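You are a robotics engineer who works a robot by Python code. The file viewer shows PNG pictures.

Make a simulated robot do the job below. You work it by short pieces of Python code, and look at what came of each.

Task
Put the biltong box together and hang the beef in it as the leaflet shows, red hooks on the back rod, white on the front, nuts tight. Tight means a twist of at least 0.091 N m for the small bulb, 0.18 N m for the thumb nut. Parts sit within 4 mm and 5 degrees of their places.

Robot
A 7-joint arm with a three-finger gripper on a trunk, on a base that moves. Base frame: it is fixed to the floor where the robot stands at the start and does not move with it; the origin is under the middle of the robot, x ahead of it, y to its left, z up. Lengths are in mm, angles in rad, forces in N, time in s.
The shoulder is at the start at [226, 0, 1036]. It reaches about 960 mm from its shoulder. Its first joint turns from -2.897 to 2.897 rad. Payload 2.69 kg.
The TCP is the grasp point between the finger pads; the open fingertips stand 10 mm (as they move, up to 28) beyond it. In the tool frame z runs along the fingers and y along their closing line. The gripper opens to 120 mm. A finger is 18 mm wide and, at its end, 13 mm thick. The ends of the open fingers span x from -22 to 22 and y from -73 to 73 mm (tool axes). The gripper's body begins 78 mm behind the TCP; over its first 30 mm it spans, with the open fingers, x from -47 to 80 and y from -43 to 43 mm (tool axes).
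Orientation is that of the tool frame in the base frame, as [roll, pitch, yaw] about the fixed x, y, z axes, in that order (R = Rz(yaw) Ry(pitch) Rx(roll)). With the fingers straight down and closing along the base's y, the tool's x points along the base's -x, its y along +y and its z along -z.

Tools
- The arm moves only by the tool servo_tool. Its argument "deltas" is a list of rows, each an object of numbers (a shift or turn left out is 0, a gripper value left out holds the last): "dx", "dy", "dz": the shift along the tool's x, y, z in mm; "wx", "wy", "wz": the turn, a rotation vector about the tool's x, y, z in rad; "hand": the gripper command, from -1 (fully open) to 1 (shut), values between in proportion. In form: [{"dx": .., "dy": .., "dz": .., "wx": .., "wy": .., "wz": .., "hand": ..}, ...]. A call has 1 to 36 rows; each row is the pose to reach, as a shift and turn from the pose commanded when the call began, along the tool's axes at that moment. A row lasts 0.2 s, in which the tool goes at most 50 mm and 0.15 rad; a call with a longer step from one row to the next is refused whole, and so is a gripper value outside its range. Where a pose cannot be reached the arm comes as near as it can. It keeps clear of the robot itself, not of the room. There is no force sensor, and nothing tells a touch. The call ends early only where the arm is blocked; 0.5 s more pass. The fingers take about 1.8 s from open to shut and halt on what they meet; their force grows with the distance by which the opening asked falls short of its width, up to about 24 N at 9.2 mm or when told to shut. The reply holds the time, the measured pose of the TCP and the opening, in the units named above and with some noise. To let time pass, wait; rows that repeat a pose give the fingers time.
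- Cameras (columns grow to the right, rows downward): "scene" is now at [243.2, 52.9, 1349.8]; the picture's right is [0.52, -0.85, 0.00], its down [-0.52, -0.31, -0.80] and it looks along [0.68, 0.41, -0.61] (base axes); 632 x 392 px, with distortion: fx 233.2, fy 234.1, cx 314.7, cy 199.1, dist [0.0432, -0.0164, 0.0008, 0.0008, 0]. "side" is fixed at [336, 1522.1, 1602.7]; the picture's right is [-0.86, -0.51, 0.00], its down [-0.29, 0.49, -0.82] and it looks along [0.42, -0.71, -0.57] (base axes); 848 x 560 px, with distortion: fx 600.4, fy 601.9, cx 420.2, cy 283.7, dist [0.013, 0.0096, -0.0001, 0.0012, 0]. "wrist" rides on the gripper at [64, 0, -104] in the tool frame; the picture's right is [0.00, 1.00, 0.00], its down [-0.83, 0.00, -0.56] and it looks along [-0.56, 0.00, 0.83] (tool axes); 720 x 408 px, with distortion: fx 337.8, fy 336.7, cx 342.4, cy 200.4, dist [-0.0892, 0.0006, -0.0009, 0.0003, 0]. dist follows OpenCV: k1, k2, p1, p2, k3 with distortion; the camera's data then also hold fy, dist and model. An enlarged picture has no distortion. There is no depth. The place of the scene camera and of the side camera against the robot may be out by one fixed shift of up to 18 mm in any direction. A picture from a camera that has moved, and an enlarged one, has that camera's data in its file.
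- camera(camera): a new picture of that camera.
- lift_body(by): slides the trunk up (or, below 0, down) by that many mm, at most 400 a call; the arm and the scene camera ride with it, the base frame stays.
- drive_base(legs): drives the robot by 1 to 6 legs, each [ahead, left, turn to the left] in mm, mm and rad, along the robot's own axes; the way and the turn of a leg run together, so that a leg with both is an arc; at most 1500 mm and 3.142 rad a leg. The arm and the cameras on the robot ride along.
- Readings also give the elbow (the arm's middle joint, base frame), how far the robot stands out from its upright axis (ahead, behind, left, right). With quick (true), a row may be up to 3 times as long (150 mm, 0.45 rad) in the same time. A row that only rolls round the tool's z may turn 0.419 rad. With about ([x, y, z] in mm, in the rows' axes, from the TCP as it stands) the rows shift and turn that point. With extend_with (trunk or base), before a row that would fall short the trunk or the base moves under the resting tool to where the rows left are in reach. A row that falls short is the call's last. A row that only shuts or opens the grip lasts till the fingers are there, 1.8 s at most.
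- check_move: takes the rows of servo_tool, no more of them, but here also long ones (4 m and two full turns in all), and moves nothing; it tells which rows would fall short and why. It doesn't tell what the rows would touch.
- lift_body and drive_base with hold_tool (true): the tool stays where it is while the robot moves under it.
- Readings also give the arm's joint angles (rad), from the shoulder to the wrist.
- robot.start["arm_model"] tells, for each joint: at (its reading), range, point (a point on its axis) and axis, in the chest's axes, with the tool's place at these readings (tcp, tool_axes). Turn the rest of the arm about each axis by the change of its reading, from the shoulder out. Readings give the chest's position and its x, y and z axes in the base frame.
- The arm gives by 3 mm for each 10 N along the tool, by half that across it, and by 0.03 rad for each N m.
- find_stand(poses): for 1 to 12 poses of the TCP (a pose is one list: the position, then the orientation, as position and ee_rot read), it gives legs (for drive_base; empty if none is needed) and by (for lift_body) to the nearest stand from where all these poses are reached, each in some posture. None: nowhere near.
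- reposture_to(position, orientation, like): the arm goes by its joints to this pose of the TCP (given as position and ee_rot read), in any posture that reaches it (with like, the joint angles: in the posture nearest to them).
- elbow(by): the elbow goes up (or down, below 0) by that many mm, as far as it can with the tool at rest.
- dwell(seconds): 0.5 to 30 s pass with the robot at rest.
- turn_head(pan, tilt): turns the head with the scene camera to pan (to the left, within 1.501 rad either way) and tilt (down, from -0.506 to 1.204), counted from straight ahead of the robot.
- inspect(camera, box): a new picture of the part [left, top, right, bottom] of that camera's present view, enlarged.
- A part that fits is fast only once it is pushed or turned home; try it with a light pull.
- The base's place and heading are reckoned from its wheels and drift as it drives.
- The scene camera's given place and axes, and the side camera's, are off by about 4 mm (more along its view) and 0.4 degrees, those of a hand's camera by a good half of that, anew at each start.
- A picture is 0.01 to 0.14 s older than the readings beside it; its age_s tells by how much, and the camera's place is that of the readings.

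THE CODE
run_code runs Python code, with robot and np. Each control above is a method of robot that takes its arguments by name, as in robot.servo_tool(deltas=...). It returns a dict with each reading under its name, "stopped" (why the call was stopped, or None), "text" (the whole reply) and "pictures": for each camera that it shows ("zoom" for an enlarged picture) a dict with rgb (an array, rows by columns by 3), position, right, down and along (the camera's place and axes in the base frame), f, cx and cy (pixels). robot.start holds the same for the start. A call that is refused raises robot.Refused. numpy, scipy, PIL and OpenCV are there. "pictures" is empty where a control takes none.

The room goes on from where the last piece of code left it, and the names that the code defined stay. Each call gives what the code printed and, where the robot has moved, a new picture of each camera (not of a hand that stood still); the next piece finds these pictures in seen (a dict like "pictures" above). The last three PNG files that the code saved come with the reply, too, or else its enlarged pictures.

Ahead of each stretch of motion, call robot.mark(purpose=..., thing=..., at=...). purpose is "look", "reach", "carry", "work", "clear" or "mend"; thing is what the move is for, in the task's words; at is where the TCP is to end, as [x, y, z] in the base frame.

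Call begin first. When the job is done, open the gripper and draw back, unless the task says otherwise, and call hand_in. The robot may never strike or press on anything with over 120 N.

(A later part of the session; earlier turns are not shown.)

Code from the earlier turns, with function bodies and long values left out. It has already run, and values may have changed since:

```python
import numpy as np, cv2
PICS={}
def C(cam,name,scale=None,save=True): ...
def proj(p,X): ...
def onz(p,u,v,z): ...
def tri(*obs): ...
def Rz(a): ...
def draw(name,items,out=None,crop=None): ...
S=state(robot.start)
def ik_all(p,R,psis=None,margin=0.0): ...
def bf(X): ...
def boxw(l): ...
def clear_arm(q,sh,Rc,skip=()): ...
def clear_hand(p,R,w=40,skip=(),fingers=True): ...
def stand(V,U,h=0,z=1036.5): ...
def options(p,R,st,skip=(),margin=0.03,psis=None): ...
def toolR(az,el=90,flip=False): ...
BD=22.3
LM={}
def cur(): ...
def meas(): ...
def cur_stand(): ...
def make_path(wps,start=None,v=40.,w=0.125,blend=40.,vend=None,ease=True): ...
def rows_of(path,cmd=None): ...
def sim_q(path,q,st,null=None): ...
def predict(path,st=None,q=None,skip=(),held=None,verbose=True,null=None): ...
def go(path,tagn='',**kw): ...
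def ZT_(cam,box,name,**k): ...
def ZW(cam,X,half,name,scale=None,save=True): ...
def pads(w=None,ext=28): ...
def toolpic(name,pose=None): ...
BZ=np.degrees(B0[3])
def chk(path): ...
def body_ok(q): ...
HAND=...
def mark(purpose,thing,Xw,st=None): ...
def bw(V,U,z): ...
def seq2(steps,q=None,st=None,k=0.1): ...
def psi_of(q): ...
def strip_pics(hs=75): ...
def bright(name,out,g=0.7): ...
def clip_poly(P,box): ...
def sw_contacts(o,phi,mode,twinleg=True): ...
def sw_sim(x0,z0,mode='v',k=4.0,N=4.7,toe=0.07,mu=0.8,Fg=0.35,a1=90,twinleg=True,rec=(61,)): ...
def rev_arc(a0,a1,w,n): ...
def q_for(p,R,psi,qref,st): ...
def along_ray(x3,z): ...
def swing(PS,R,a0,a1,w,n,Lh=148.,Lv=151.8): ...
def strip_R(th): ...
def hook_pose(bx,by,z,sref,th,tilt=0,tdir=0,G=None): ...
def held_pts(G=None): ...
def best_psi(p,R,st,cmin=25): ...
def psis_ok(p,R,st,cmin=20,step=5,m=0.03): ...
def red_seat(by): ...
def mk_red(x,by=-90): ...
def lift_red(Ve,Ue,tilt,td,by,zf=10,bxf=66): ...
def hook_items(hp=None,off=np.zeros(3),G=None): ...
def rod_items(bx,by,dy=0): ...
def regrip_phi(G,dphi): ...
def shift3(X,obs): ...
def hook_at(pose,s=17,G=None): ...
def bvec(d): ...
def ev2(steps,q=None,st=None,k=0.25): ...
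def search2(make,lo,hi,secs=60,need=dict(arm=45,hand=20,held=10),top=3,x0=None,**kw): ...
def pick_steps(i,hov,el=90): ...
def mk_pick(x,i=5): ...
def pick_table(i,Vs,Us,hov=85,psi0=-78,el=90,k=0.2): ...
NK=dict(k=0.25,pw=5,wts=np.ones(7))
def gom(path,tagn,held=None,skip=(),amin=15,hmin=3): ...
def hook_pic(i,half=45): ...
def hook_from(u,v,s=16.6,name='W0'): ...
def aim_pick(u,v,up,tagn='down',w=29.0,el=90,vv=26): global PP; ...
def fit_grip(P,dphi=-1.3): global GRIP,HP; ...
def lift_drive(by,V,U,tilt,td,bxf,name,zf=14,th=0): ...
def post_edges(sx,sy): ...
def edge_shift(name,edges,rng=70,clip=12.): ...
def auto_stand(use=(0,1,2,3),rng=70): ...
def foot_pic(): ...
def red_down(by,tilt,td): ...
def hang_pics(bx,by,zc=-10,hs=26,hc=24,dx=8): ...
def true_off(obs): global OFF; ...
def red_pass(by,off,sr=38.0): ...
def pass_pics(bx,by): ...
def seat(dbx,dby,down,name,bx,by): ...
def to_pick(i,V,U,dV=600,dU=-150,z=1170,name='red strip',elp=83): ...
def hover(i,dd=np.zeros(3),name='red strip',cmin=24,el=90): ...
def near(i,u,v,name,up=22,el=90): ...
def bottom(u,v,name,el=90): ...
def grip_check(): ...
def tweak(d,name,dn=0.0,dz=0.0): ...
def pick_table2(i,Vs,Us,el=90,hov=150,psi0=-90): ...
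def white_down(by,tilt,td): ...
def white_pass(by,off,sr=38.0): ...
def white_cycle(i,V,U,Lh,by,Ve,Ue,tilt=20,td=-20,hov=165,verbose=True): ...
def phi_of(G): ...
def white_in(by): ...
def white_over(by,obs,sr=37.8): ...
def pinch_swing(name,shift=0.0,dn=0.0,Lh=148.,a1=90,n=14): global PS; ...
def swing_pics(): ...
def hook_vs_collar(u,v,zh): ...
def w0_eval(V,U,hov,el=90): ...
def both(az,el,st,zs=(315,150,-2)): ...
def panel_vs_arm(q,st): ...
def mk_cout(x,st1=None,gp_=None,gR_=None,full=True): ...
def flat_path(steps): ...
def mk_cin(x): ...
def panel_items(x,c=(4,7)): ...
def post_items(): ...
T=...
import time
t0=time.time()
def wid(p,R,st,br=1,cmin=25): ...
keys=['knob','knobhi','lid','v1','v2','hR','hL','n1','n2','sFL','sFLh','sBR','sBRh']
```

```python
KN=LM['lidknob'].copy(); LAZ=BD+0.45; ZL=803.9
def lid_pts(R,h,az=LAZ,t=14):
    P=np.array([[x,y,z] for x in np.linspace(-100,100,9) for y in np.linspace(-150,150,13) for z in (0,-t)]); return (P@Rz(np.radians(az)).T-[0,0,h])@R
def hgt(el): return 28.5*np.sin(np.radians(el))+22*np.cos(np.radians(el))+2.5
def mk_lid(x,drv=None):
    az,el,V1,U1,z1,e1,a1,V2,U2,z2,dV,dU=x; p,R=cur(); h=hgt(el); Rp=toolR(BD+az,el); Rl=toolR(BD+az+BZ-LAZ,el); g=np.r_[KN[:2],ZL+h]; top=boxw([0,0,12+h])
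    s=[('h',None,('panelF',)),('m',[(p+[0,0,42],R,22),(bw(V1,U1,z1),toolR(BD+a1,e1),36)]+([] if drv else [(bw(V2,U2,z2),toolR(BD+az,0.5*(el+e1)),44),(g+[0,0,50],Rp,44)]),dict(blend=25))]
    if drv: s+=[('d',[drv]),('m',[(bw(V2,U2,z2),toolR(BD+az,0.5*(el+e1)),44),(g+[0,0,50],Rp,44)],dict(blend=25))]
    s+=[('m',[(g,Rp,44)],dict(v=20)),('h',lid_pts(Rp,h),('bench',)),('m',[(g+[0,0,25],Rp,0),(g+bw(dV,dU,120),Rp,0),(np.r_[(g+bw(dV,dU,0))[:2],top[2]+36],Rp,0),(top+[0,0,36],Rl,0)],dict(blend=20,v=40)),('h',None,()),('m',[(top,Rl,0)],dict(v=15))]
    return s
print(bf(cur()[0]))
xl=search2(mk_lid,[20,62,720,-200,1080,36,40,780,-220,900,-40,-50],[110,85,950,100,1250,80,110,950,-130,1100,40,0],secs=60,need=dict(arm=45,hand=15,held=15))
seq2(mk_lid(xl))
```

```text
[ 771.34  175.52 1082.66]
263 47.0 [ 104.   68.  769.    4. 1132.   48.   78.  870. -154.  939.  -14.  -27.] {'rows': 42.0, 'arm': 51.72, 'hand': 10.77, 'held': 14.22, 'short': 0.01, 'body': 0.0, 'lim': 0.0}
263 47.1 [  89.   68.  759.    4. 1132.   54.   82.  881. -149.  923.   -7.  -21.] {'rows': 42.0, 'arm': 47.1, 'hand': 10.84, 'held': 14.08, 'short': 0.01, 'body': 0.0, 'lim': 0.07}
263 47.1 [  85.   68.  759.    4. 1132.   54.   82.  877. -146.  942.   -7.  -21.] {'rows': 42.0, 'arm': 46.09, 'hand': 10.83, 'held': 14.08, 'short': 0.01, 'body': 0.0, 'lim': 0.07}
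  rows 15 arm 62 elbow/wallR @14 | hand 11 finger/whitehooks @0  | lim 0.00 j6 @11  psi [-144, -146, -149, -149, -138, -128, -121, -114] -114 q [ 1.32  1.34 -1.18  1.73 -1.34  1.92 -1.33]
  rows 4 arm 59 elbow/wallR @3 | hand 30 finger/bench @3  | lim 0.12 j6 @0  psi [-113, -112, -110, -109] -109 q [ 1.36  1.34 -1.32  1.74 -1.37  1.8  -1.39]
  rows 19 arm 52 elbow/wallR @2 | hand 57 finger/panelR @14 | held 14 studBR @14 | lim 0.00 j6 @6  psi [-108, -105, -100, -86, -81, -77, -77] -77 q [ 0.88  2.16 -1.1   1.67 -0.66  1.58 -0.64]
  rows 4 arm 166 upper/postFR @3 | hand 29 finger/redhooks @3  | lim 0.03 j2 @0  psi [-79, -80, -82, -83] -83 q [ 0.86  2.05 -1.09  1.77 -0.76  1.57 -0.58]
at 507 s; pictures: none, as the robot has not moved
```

```python
def knob_tcp(X,R,el):
    "TCP such that the tool point (0,0,21) lies on the upright axis through X (X on the lid top)"
    d=R[:,2]*21; return np.array([X[0]-d[0],X[1]-d[1],X[2]+hgt(el)])
def lid_pts2(g,R,t=14):
    P=np.array([[x,y,z] for x in np.linspace(-100,100,9) for y in np.linspace(-150,150,13) for z in (0,-t)]); return (P@Rz(np.radians(LAZ)).T+np.r_[KN[:2],ZL]-g)@R
def mk_lid(x):
    az,el,V1,U1,z1,e1,a1,V2,U2,z2,dV,dU=x; p,R=cur(); Rp=toolR(BD+az,el); Rl=toolR(BD+az+BZ-LAZ,el); g=knob_tcp(np.r_[KN[:2],ZL],Rp,el); top=knob_tcp(boxw([0,0,12]),Rl,el)
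    s=[('h',None,('panelF',)),('m',[(p,R,16),(p+[0,0,42],R,18),(bw(V1,U1,z1),toolR(BD+a1,e1),36),(bw(V2,U2,z2),toolR(BD+az,0.5*(el+e1)),46),(g+[0,0,45],Rp,46)],dict(blend=25))]
    s+=[('m',[(g,Rp,44)],dict(v=20)),('h',lid_pts2(g,Rp),('bench',)),('m',[(g+[0,0,25],Rp,0),(g+bw(dV,dU,120),Rp,0),(np.r_[(g+bw(dV,dU,0))[:2],top[2]+36],Rp,0),(top+[0,0,36],Rl,0)],dict(blend=20,v=40)),('h',None,()),('m',[(top,Rl,0)],dict(v=15))]
    return s
xl=search2(mk_lid,[20,74,720,-200,1080,36,40,780,-220,900,-40,-50],[110,85,950,100,1250,80,110,950,-130,1100,40,0],secs=40,need=dict(arm=45,hand=12,held=14,lim=0),x0=[89,74,759,4,1132,54,82,881,-149,923,-7,-21])
sl=mk_lid(xl); seq2(sl)
fp=flat_path(sl); print(len(fp)); idx=np.unique(np.linspace(0,len(fp)-1,36).round().astype(int))
print(robot.check_move(deltas=rows_of([fp[i] for i in idx]))['text'][:600])
```

```text
179 45.6 [ 103.   75.  720.    6. 1130.   61.   88.  831. -145.  974.    4.    0.] {'rows': 43.0, 'arm': 48.29, 'hand': 9.4, 'held': 14.0, 'short': 0.01, 'body': 0.0, 'lim': 0.0}
179 45.6 [ 110.   75.  720.    6. 1130.   64.   76.  829. -144.  974.    4.    0.] {'rows': 43.0, 'arm': 49.72, 'hand': 9.4, 'held': 14.0, 'short': 0.01, 'body': 0.0, 'lim': 0.0}
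179 45.6 [ 108.   75.  720.    6. 1130.   62.   76.  831. -140.  957.   -0.   -6.] {'rows': 43.0, 'arm': 50.6, 'hand': 9.39, 'held': 14.0, 'short': 0.01, 'body': 0.0, 'lim': 0.0}
  rows 16 arm 51 elbow/wallR @10 | hand 9 finger/whitehooks @0  | lim 0.00 j6 @11  psi [-144, -144, -144, -135, -126, -120, -115, -110] -108 q [ 1.34  1.42 -1.26  1.79 -1.38  1.84 -1.31]
  rows 4 arm 54 elbow/wallR @3 | hand 29 finger/bench @3  | lim 0.19 j6 @0  psi [-107, -106, -104, -104] -104 q [ 1.38  1.42 -1.38  1.8  -1.41  1.74 -1.35]
  rows 19 arm 54 elbow/wallR @0 | hand 55 finger/studBR @13 | held 14 studBR @16 | lim 0.00 j6 @7  psi [-103, -100, -97, -88, -83, -78, -78] -78 q [ 0.81  2.16 -1.09  1.65 -0.74  1.69 -0.58]
  rows 4 arm 159 upper/postFR @3 | hand 27 finger/redhooks @3  | lim 0.03 j2 @0  psi [-80, -81, -82, -83] -83 q [ 0.8   2.06 -1.08  1.75 -0.83  1.67 -0.52]
43
every row is in reach
at 507 s; pictures: scene, wrist, side
```

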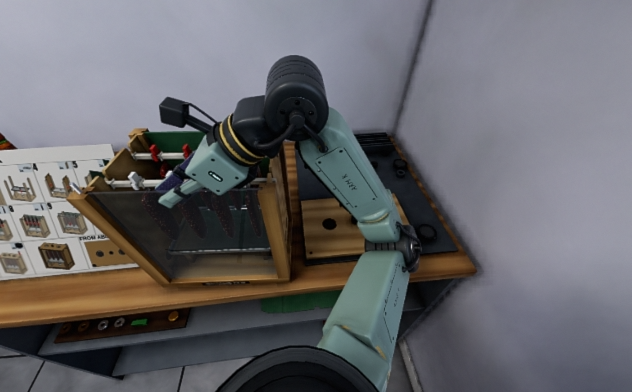

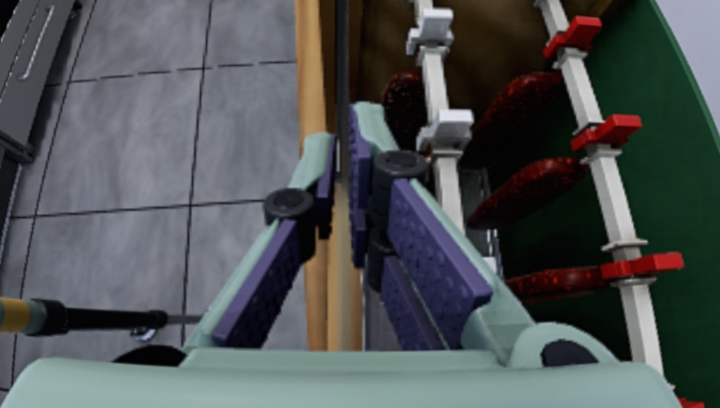

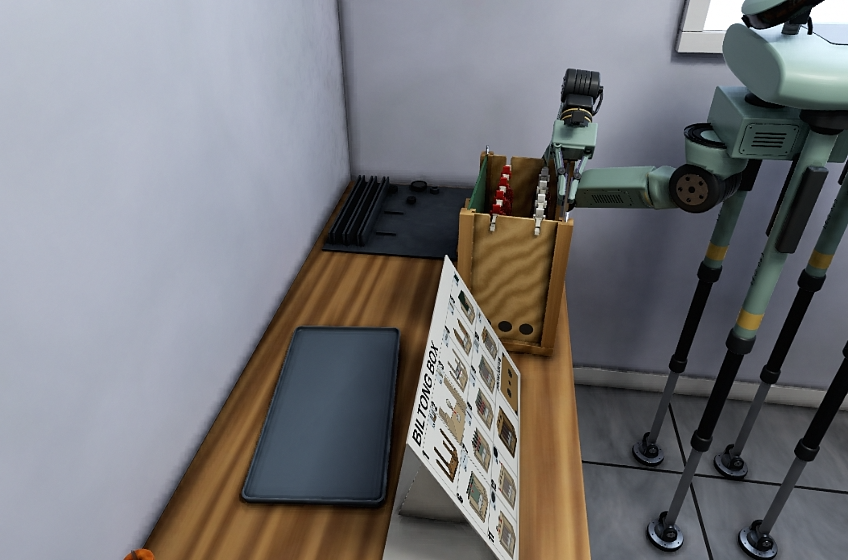

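```python
def worst(path,q0=None,st=None,lo=-30,hi=12,skip=(),every=1):
    st=st or cur_stand(); q0=S['q'] if q0 is None else q0; o=sim_q(path,q0,st,NK); out=[]
    for (p,R,w),(q,e,a) in list(zip(path,o))[::every]:
        a0=np.degrees(psi_of(q)); c=[x for x in ik_all(st[1].T@(p-st[0]),st[1].T@R,np.radians(np.arange(a0+lo,a0+hi+1,3)),0.0) if x[1][5]*q[5]>0 and x[1][1]>0]
        cl=[(*clear_arm(x[1],*st,skip),round(np.degrees(x[0]))) for x in c]+[(*clear_arm(q,*st,skip),round(a0))]
        m=min(cl); out.append('%d:%.0f %s@%d'%(a0,*m))
    print(' | '.join(out))
worst(fp)
```

```text
-143:33 fore/postFR@-167 | -141:60 fore/postFR@-166 | -140:101 elbow/wallR@-129 | -139:85 elbow/wallR@-128 | -138:71 elbow/wallR@-126 | -136:61 elbow/wallR@-124 | -134:55 elbow/wallR@-123 | -130:50 elbow/wallR@-118 | -126:46 elbow/wallR@-114 | -122:45 elbow/wallR@-110 | -118:45 elbow/wallR@-106 | -113:45 elbow/wallR@-105 | -108:47 elbow/wallR@-103 | -104:49 elbow/wallR@-101 | -100:51 elbow/wallR@-92 | -98:53 elbow/wallR@-98 | -96:53 elbow/wallR@-91 | -95:52 elbow/wallR@-89 | -93:52 elbow/wallR@-88 | -92:52 elbow/wallR@-96 | -92:52 elbow/wallR@-89 | -91:54 elbow/wallR@-91 | -90:57 elbow/wallR@-93 | -89:61 elbow/wallR@-96 | -89:66 elbow/wallR@-98 | -88:72 elbow/wallR@-101 | -88:81 elbow/wallR@-100 | -88:94 elbow/wallR@-94 | -87:110 elbow/wallR@-88 | -86:112 elbow/wallR@-89 | -85:113 elbow/wallR@-94 | -84:119 elbow/wallR@-96 | -83:128 elbow/wallR@-101 | -82:139 elbow/wallR@-92 | -82:153 elbow/wallR@-88 | -81:149 upper/postFR@-106 | -81:129 upper/postFR@-109 | -82:116 upper/postFR@-109 | -83:111 upper/postFR@-108 | -85:108 upper/postFR@-110 | -87:106 upper/postFR@-112 | -88:105 upper/postFR@-113 | -89:110 upper/postFR@-111
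at 507 s; pictures: none, as the robot has not moved
```

```python
xl=np.array([100,75,722,6,1142,61,85,831,-145,974,0,-6.]); sl=mk_lid(xl)
p0,R0=cur(); wps=sl[1][1][1:]; wps[0]=(p0+[0,0,50],R0,18)
pth=make_path(wps,blend=22); Rp=toolR(BD+xl[0],xl[1]); g=knob_tcp(np.r_[KN[:2],ZL],Rp,xl[1])
full=[(p0,R0,17)]+[(a,b,max(c,17)) for a,b,c in pth]
predict(full,skip=('panelF',),null=NK); r=dict(predict.res); predict(full[3:],null=NK,q0=None) if False else None
print([round(clear_hand(a,b,c,())[0]) for a,b,c in full],[round(c) for a,b,c in full])
if r['arm']>35 and chk(full):
    mark('clear','clear front panel',full[2][0]); go(full[:3],'release')
    mark('reach','lid (knob)',g); gom(full[3:],'tolid')
C('wrist','w',2)
```

```text
rows 18 arm 47 elbow/wallR @13 | hand 7 finger/whitehooks @0  | lim 0.00 j6 @10  psi [-144, -139, -135, -129, -118, -104] -98 q [ 1.39  1.55 -1.37  1.8  -1.29  1.71 -1.29]
[3, 7, 21, 22, 22, 22, 25, 26, 28, 54, 78, 101, 118, 128, 128, 107, 88, 74] [17, 17, 19, 23, 27, 31, 35, 37, 38, 40, 42, 43, 45, 46, 46, 46, 46, 46]
release t=508.7 stop=None p=[ 656.7  466.1 1132. ] w=19.0 q=[ 0.68  1.28 -0.48  2.26 -1.16  1.67  0.14] psi=-144 base=[239.6, 114.3, 0.407] chestz=1038
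    joints allow a turn about the tool's z of [3.491, -3.142]
   err [-0.7   0.63  1.1 ] [-0.33 -4.93 -3.03]
  rows 15 arm 48 elbow/wallR @10 | hand 22 finger/panelF @0  | lim 0.00 j6 @7  psi [-143, -140, -136, -129, -122, -113, -104, -98] -98 q [ 1.38  1.55 -1.37  1.79 -1.29  1.71 -1.29]
tolid t=512.1 stop=None p=[908.5 207.5 885.9] w=46.4 q=[ 1.39  1.6  -1.4   1.79 -1.25  1.68 -1.31] psi=-95 base=[239.6, 114.3, 0.407] chestz=1035
    joints allow a turn about the tool's z of [3.142, -1.745]
   err [-0.38 -1.01  1.28] [-3.34  5.42  5.74]
at 512 s; pictures: scene, wrist, side, w.png
```

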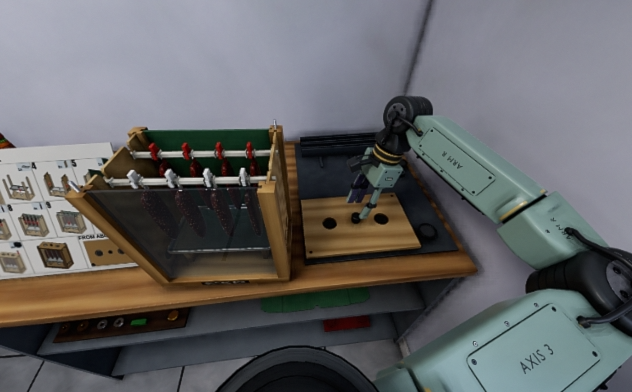

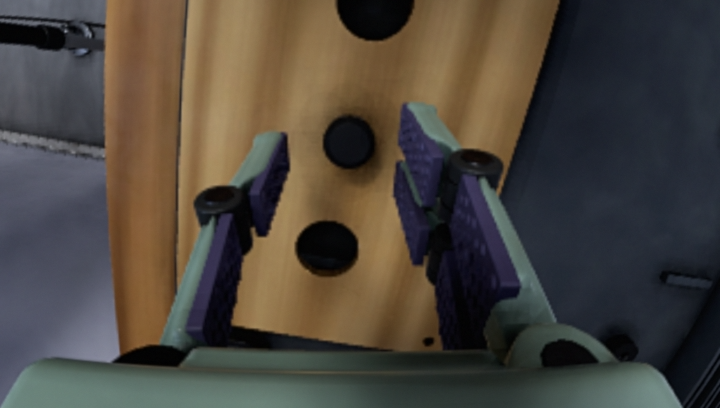

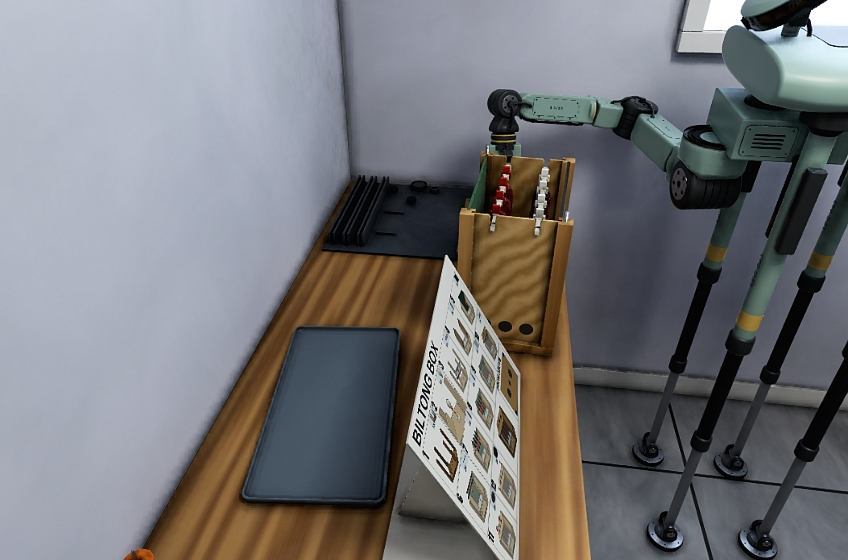

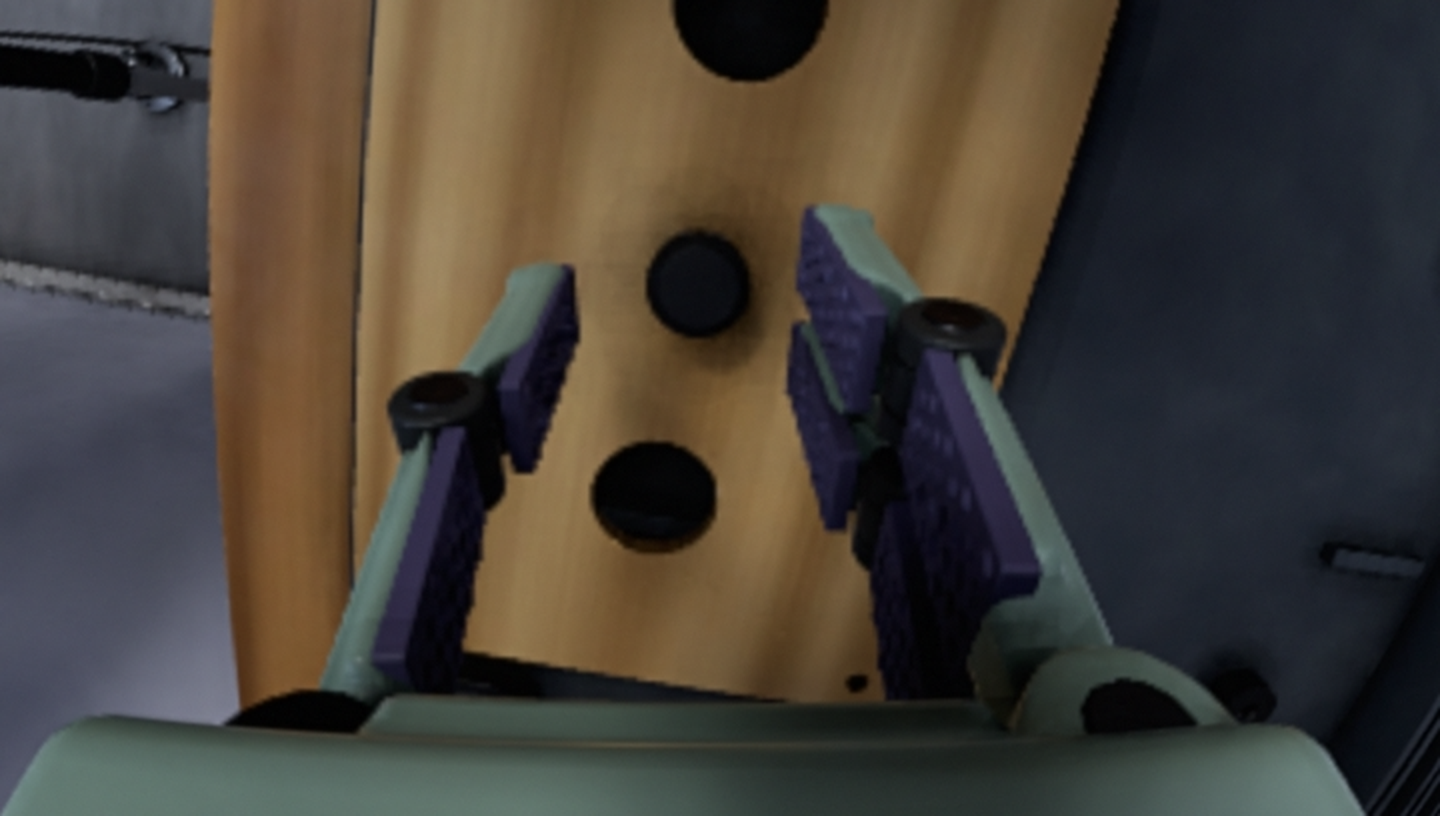

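```python
auto_stand()
ZW('scene',boxw([0,0,-25]),115,'all',scale=2.2)
ZW('side',boxw([0,0,-25]),62,'all2',scale=1.5)
```

```text
B0 [-1.  1.] 3.06   B1 [-1.  2.] 3.08   B2 [-1.  1.] 3.0   B3 [-2.  1.] 3.18
  pnp [-0.33  0.15  0.29] [-0.69 -0.54 -0.74] res px 0.5
  stand [ 468.21    7.5  1035.  ]
at 512 s; pictures: posts.png, all.png, all2.png
```

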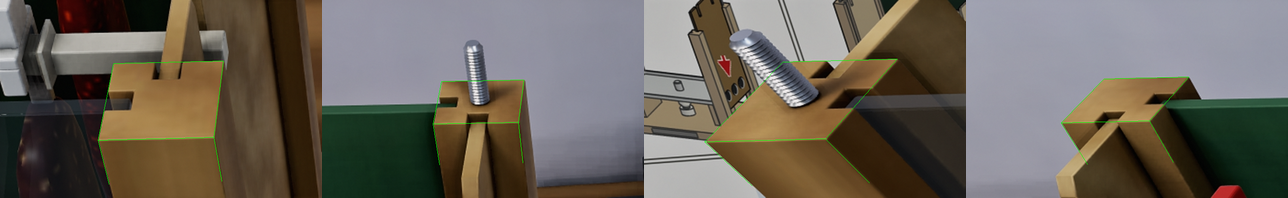

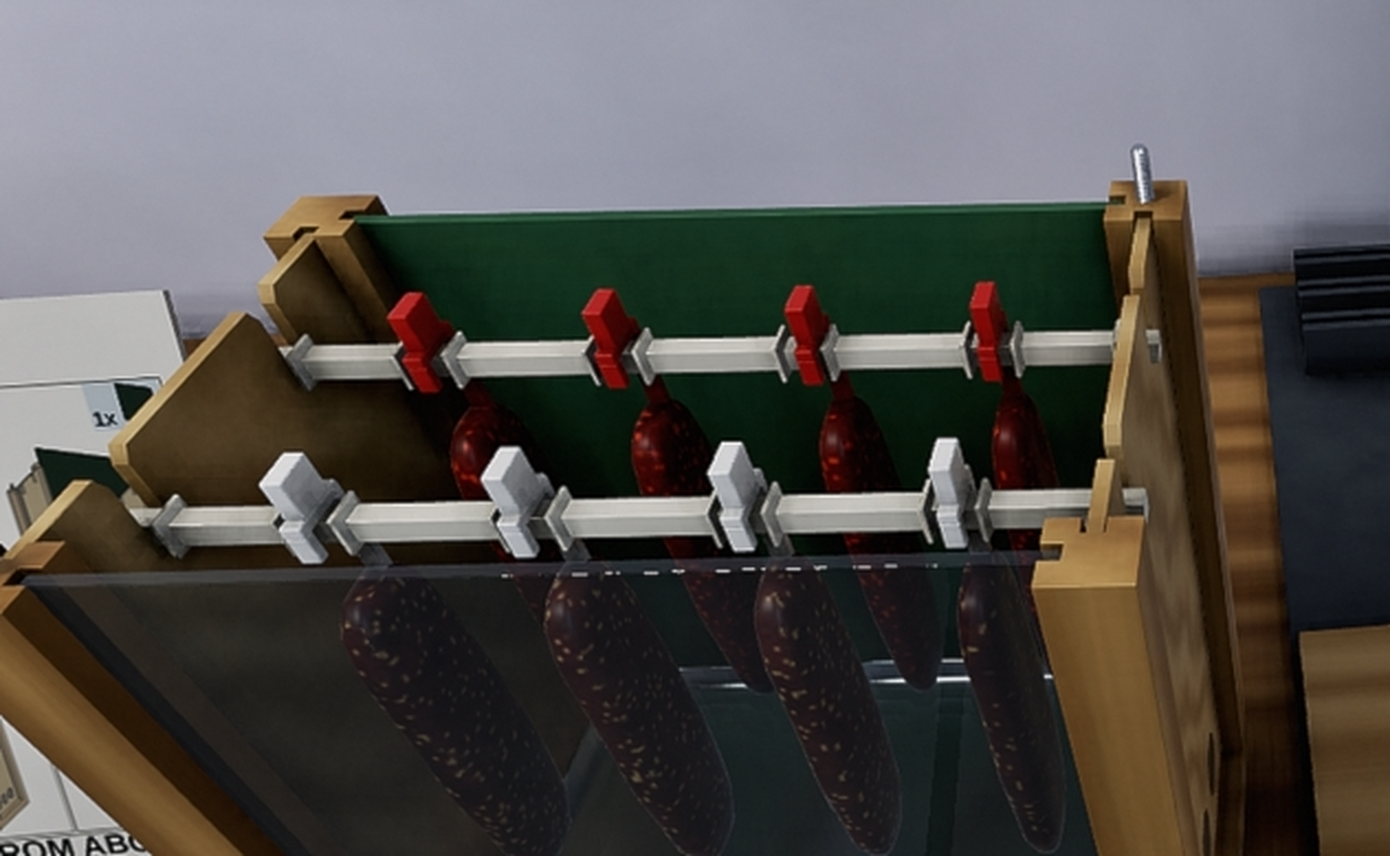

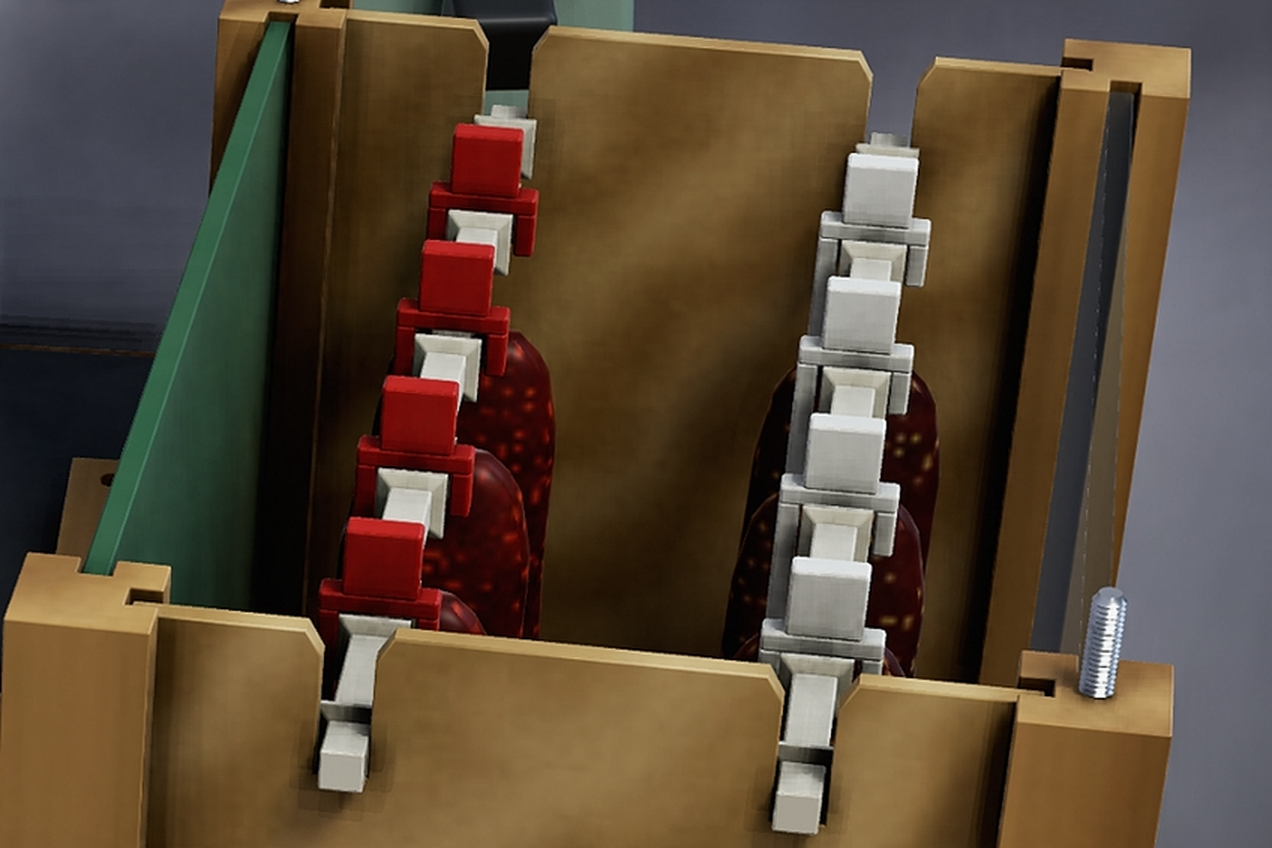

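```python
ZT_('wrist',[270,90,430,180.7],'k',scale=1.5)
ZW('scene',np.r_[KN[:2],ZL],70,'lid',scale=2.2)
```

```text
at 512 s; pictures: k.png, lid.png
```

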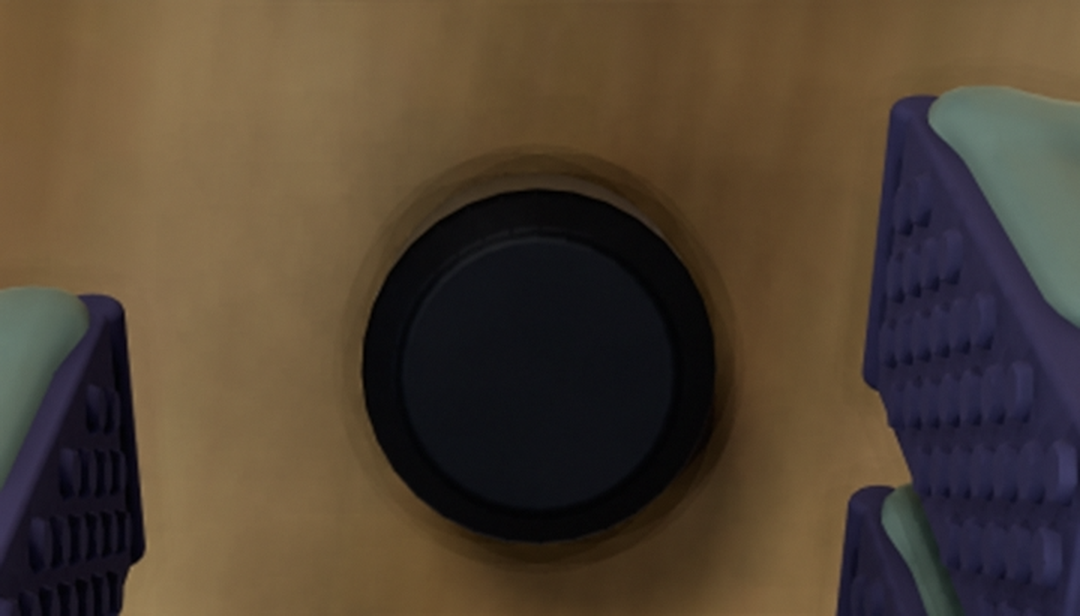

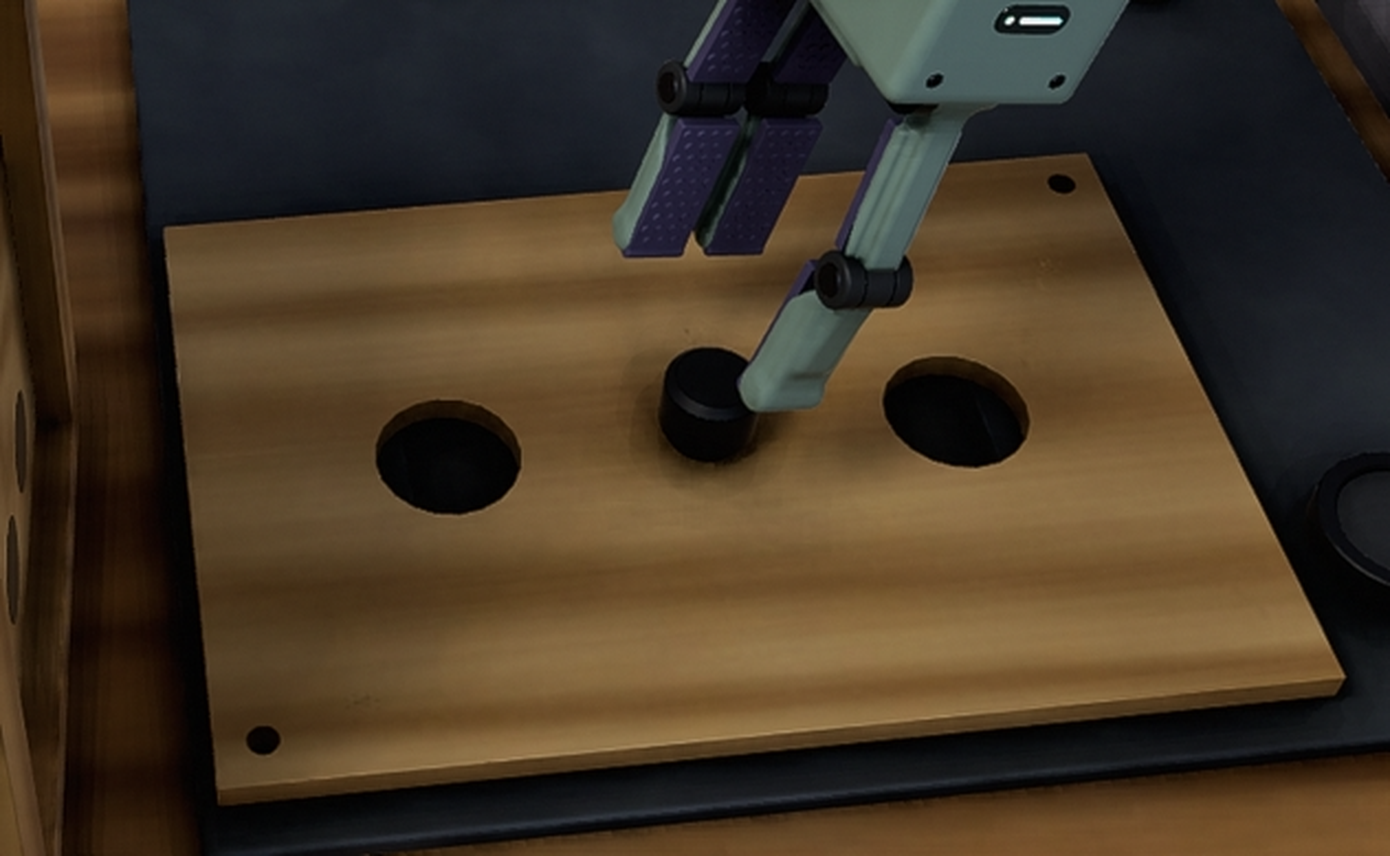

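```python
pts={'BL':(164,226),'BR':(1086,153),'FR':(1345,677),'FL':(217,792),'hFL':(263,740),'hBR':(1061,184),'vL':(448,457),'vR':(956,411),'vLl':(376,455),'vLr':(521,457),'vLt':(442,400),'vLb':(454,514),'hl':(246,740),'hr':(280,740)}
Q={k:onz('lid',*v,ZL) for k,v in pts.items()}; c=np.mean([Q[k] for k in ('BL','BR','FR','FL')],axis=0)
d=(Q['BL']+Q['FL']-Q['BR']-Q['FR']); az=np.degrees(np.arctan2(d[1],d[0]))-90; print(bf(c),az-BD)
for k in Q: print(k,Rz(np.radians(-az))@(Q[k]-c))
for k,uv in (('FL',(219,805)),('FR',(1336,694))):
    zs=np.arange(0,20,0.1); e=[np.linalg.norm(proj('lid',Q[k]-[0,0,z])[0]-uv) for z in zs]; print(k,zs[np.argmin(e)],min(e))
pm,Rm=meas(); hp=(np.zeros(3),Rm); tk=toolpic('k',hp); tw=toolpic('w',hp)
for z in np.array([-2,0,2])+ZL-pm[2]:
    a=onz(tw,*(654,496),z); b=onz(tw,857,683,z); kk=onz(tk,539,374,z+24.7); l=onz(tk,362,366,z+22); r=onz(tk,715,366,z+22)
    print(round(z,1),'vR',bf(pm+a),'hBR',bf(pm+b),'knob',bf(pm+kk),'dia',np.linalg.norm(l-r),'d(knob,hBR)',np.linalg.norm((kk-b)[:2]),'d(knob,vR)',np.linalg.norm((kk-a)[:2]))
# fingertips in the scene picture
draw('lid',pads(ext=28.5),out='lidd')
```

```text
[ 895.46 -166.33  803.9 ] 0.3048644001554628
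BL [100.49 149.48   0.  ]
BR [  99.69 -149.7     0.  ]
FR [ -99.69 -149.6     0.  ]
FL [-100.49  149.83    0.  ]
hFL [-86.75 136.7    0.  ]
hBR [  86.87 -136.9     0.  ]
vL [-0.39 74.82  0.  ]
vR [ -0.17 -75.07   0.  ]
vLl [ 2.64 95.25  0.  ]
vLr [-2.73 54.01  0.  ]
vLt [20.71 73.32  0.  ]
vLb [-20.6   76.26   0.  ]
hl [-86.26 141.08   0.  ]
hr [-87.24 132.32   0.  ]
FL 6.5 1.2758119657768632
FR 8.0 0.7910258272855994
-84.0 vR [ 896.94 -240.57  801.9 ] hBR [ 985.08 -304.35  801.9 ] knob [ 897.95 -166.33  826.6 ] dia 28.126592285443493 d(knob,hBR) 163.21396609364902 d(knob,vR) 74.24259869730922
-82.0 vR [ 896.88 -239.55  803.9 ] hBR [ 984.14 -302.69  803.9 ] knob [ 897.87 -166.01  828.6 ] dia 27.812548294311828 d(knob,hBR) 161.63004863222858 d(knob,vR) 73.54377381985518
-80.0 vR [ 896.81 -238.53  805.9 ] hBR [ 983.2  -301.04  805.9 ] knob [ 897.78 -165.69  830.6 ] dia 27.498504303180166 d(knob,hBR) 160.04613211730015 d(knob,vR) 72.84495063388658
at 512 s; pictures: lidd.png
```

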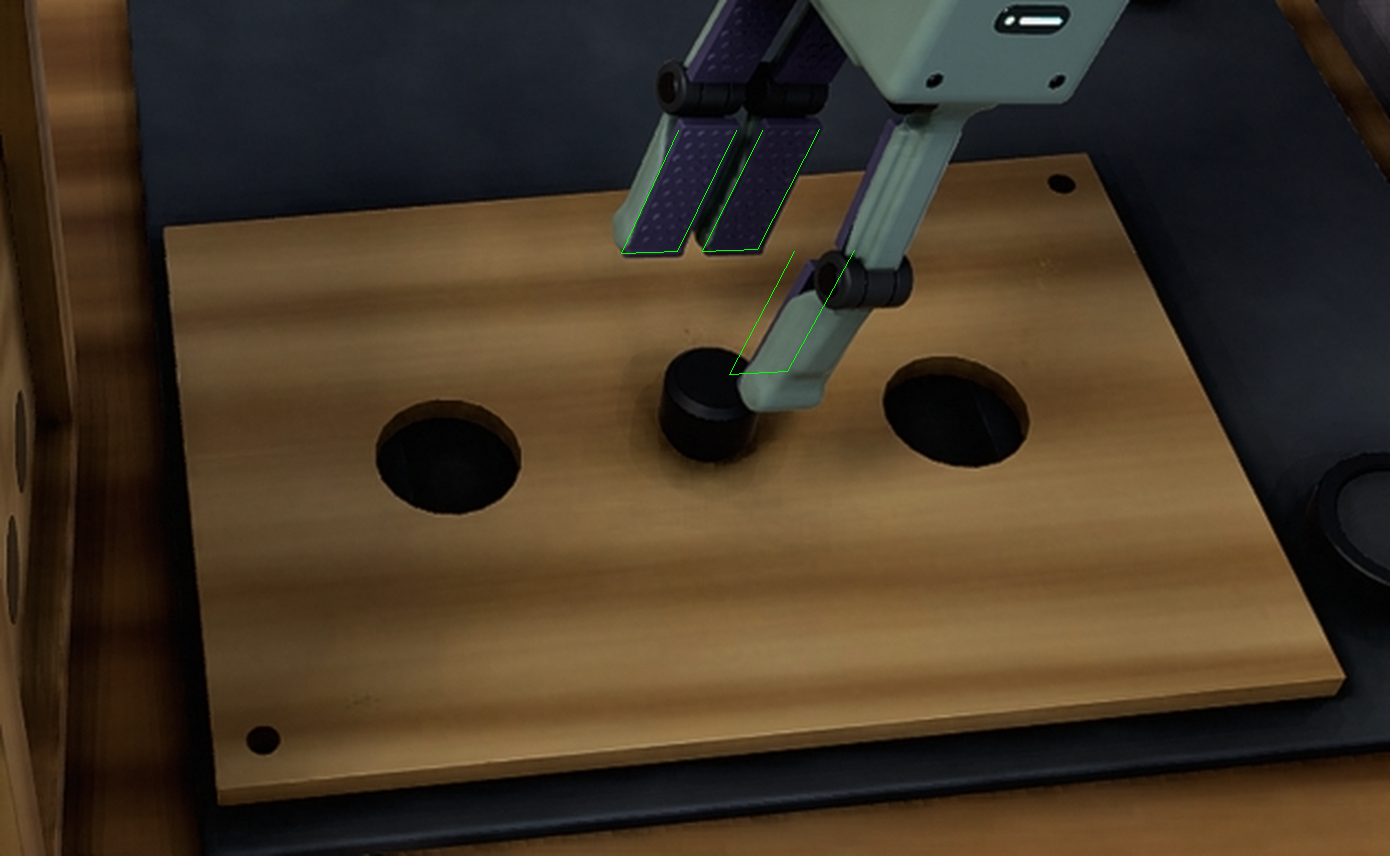

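```python
tg=knob_tcp(bw(897.7,-166.1,803.4),Rp,75); p0,R0=cur(); d=tg-pm; print(d)
path=make_path([(p0+d*[1,1,0]+[0,0,-14],R0,44),(p0+d,R0,40)],v=18,blend=6)
print(gom(path,'down'))
ZW('scene',np.r_[KN[:2],ZL+15],22,'g1',scale=1.5)
```

```text
[  2.23   1.68 -46.78]
  rows 5 arm 52 elbow/wallR @4 | hand 27 finger/bench @4  | lim 0.36 j6 @0  psi [-94, -93, -92, -91, -91] -91 q [ 1.39  1.6  -1.52  1.8  -1.28  1.55 -1.33]
down t=513.7 stop=None p=[910.4 208.3 839. ] w=40.2 q=[ 1.4   1.54 -1.47  1.81 -1.32  1.61 -1.32] psi=-95 base=[239.6, 114.3, 0.407] chestz=1035
    joints allow a turn about the tool's z of [4.363, -1.571]
   err [-0.68 -1.93  1.15] [ 1.25 -3.33  5.1 ]
True
at 514 s; pictures: scene, wrist, side, g1.png
```

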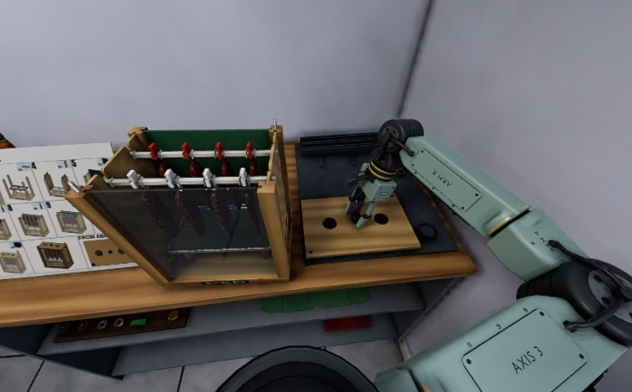

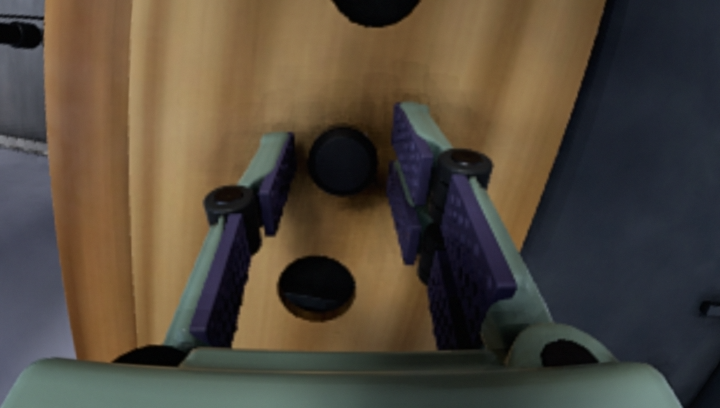

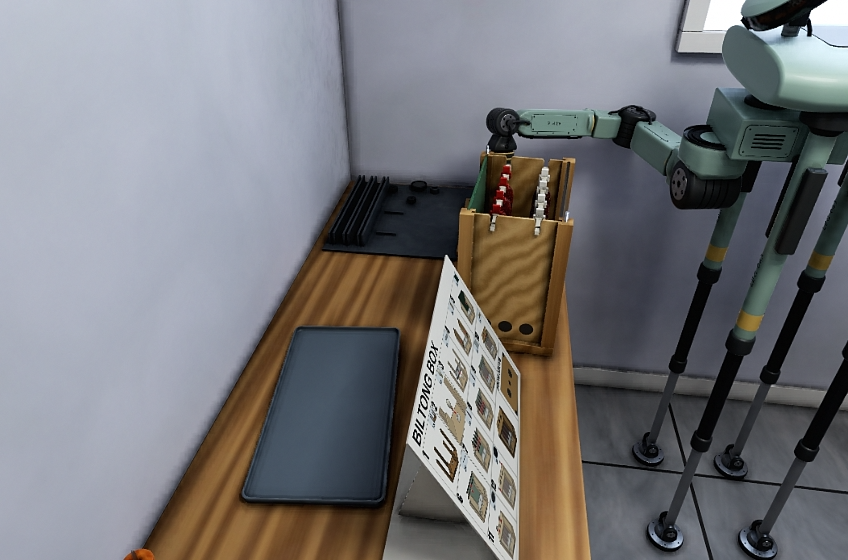

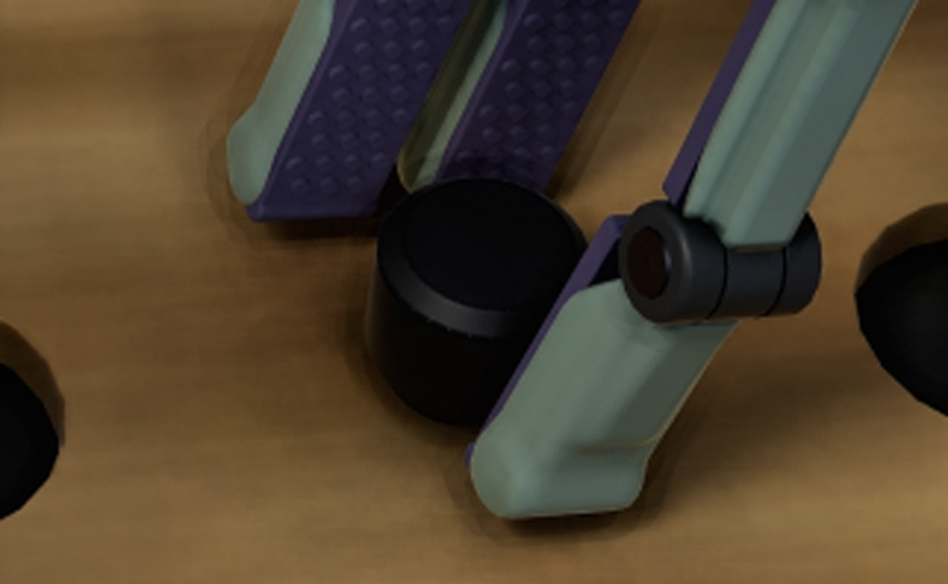

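```python
tw=toolpic('wrist') if 'wrist' in PICS else None
C('wrist','w0',1,save=False); pm,Rm=meas(); kk=onz(toolpic('w0',(np.zeros(3),Rm)),343,163,-11); print('knob top in tool',Rm.T@kk)
p0,R0=cur(); g=p0.copy(); Rp=R0.copy()
mark('carry','lid',knob_tcp(boxw([0,0,8]),Rp,75))
path=[(p0,R0,0)]+make_path([(p0+[0,0,25],R0,0)],v=14)
print(go(path,'grip'))
C('wrist','w1',2); ZW('scene',np.r_[KN[:2],ZL+25],70,'lid',scale=2.2)
```

```text
knob top in tool [ 3.14 -0.18 12.22]
grip t=515.5 stop=None p=[910.7 211.2 864.1] w=27.7 q=[ 1.39  1.57 -1.43  1.8  -1.29  1.64 -1.31] psi=-95 base=[239.6, 114.3, 0.407] chestz=1035
    joints allow a turn about the tool's z of [3.665, -1.745]
   err [-0.38  0.97  1.25] [-1.27 -4.99 -3.89]
True
at 516 s; pictures: scene, wrist, side, w1.png, lid.png
```

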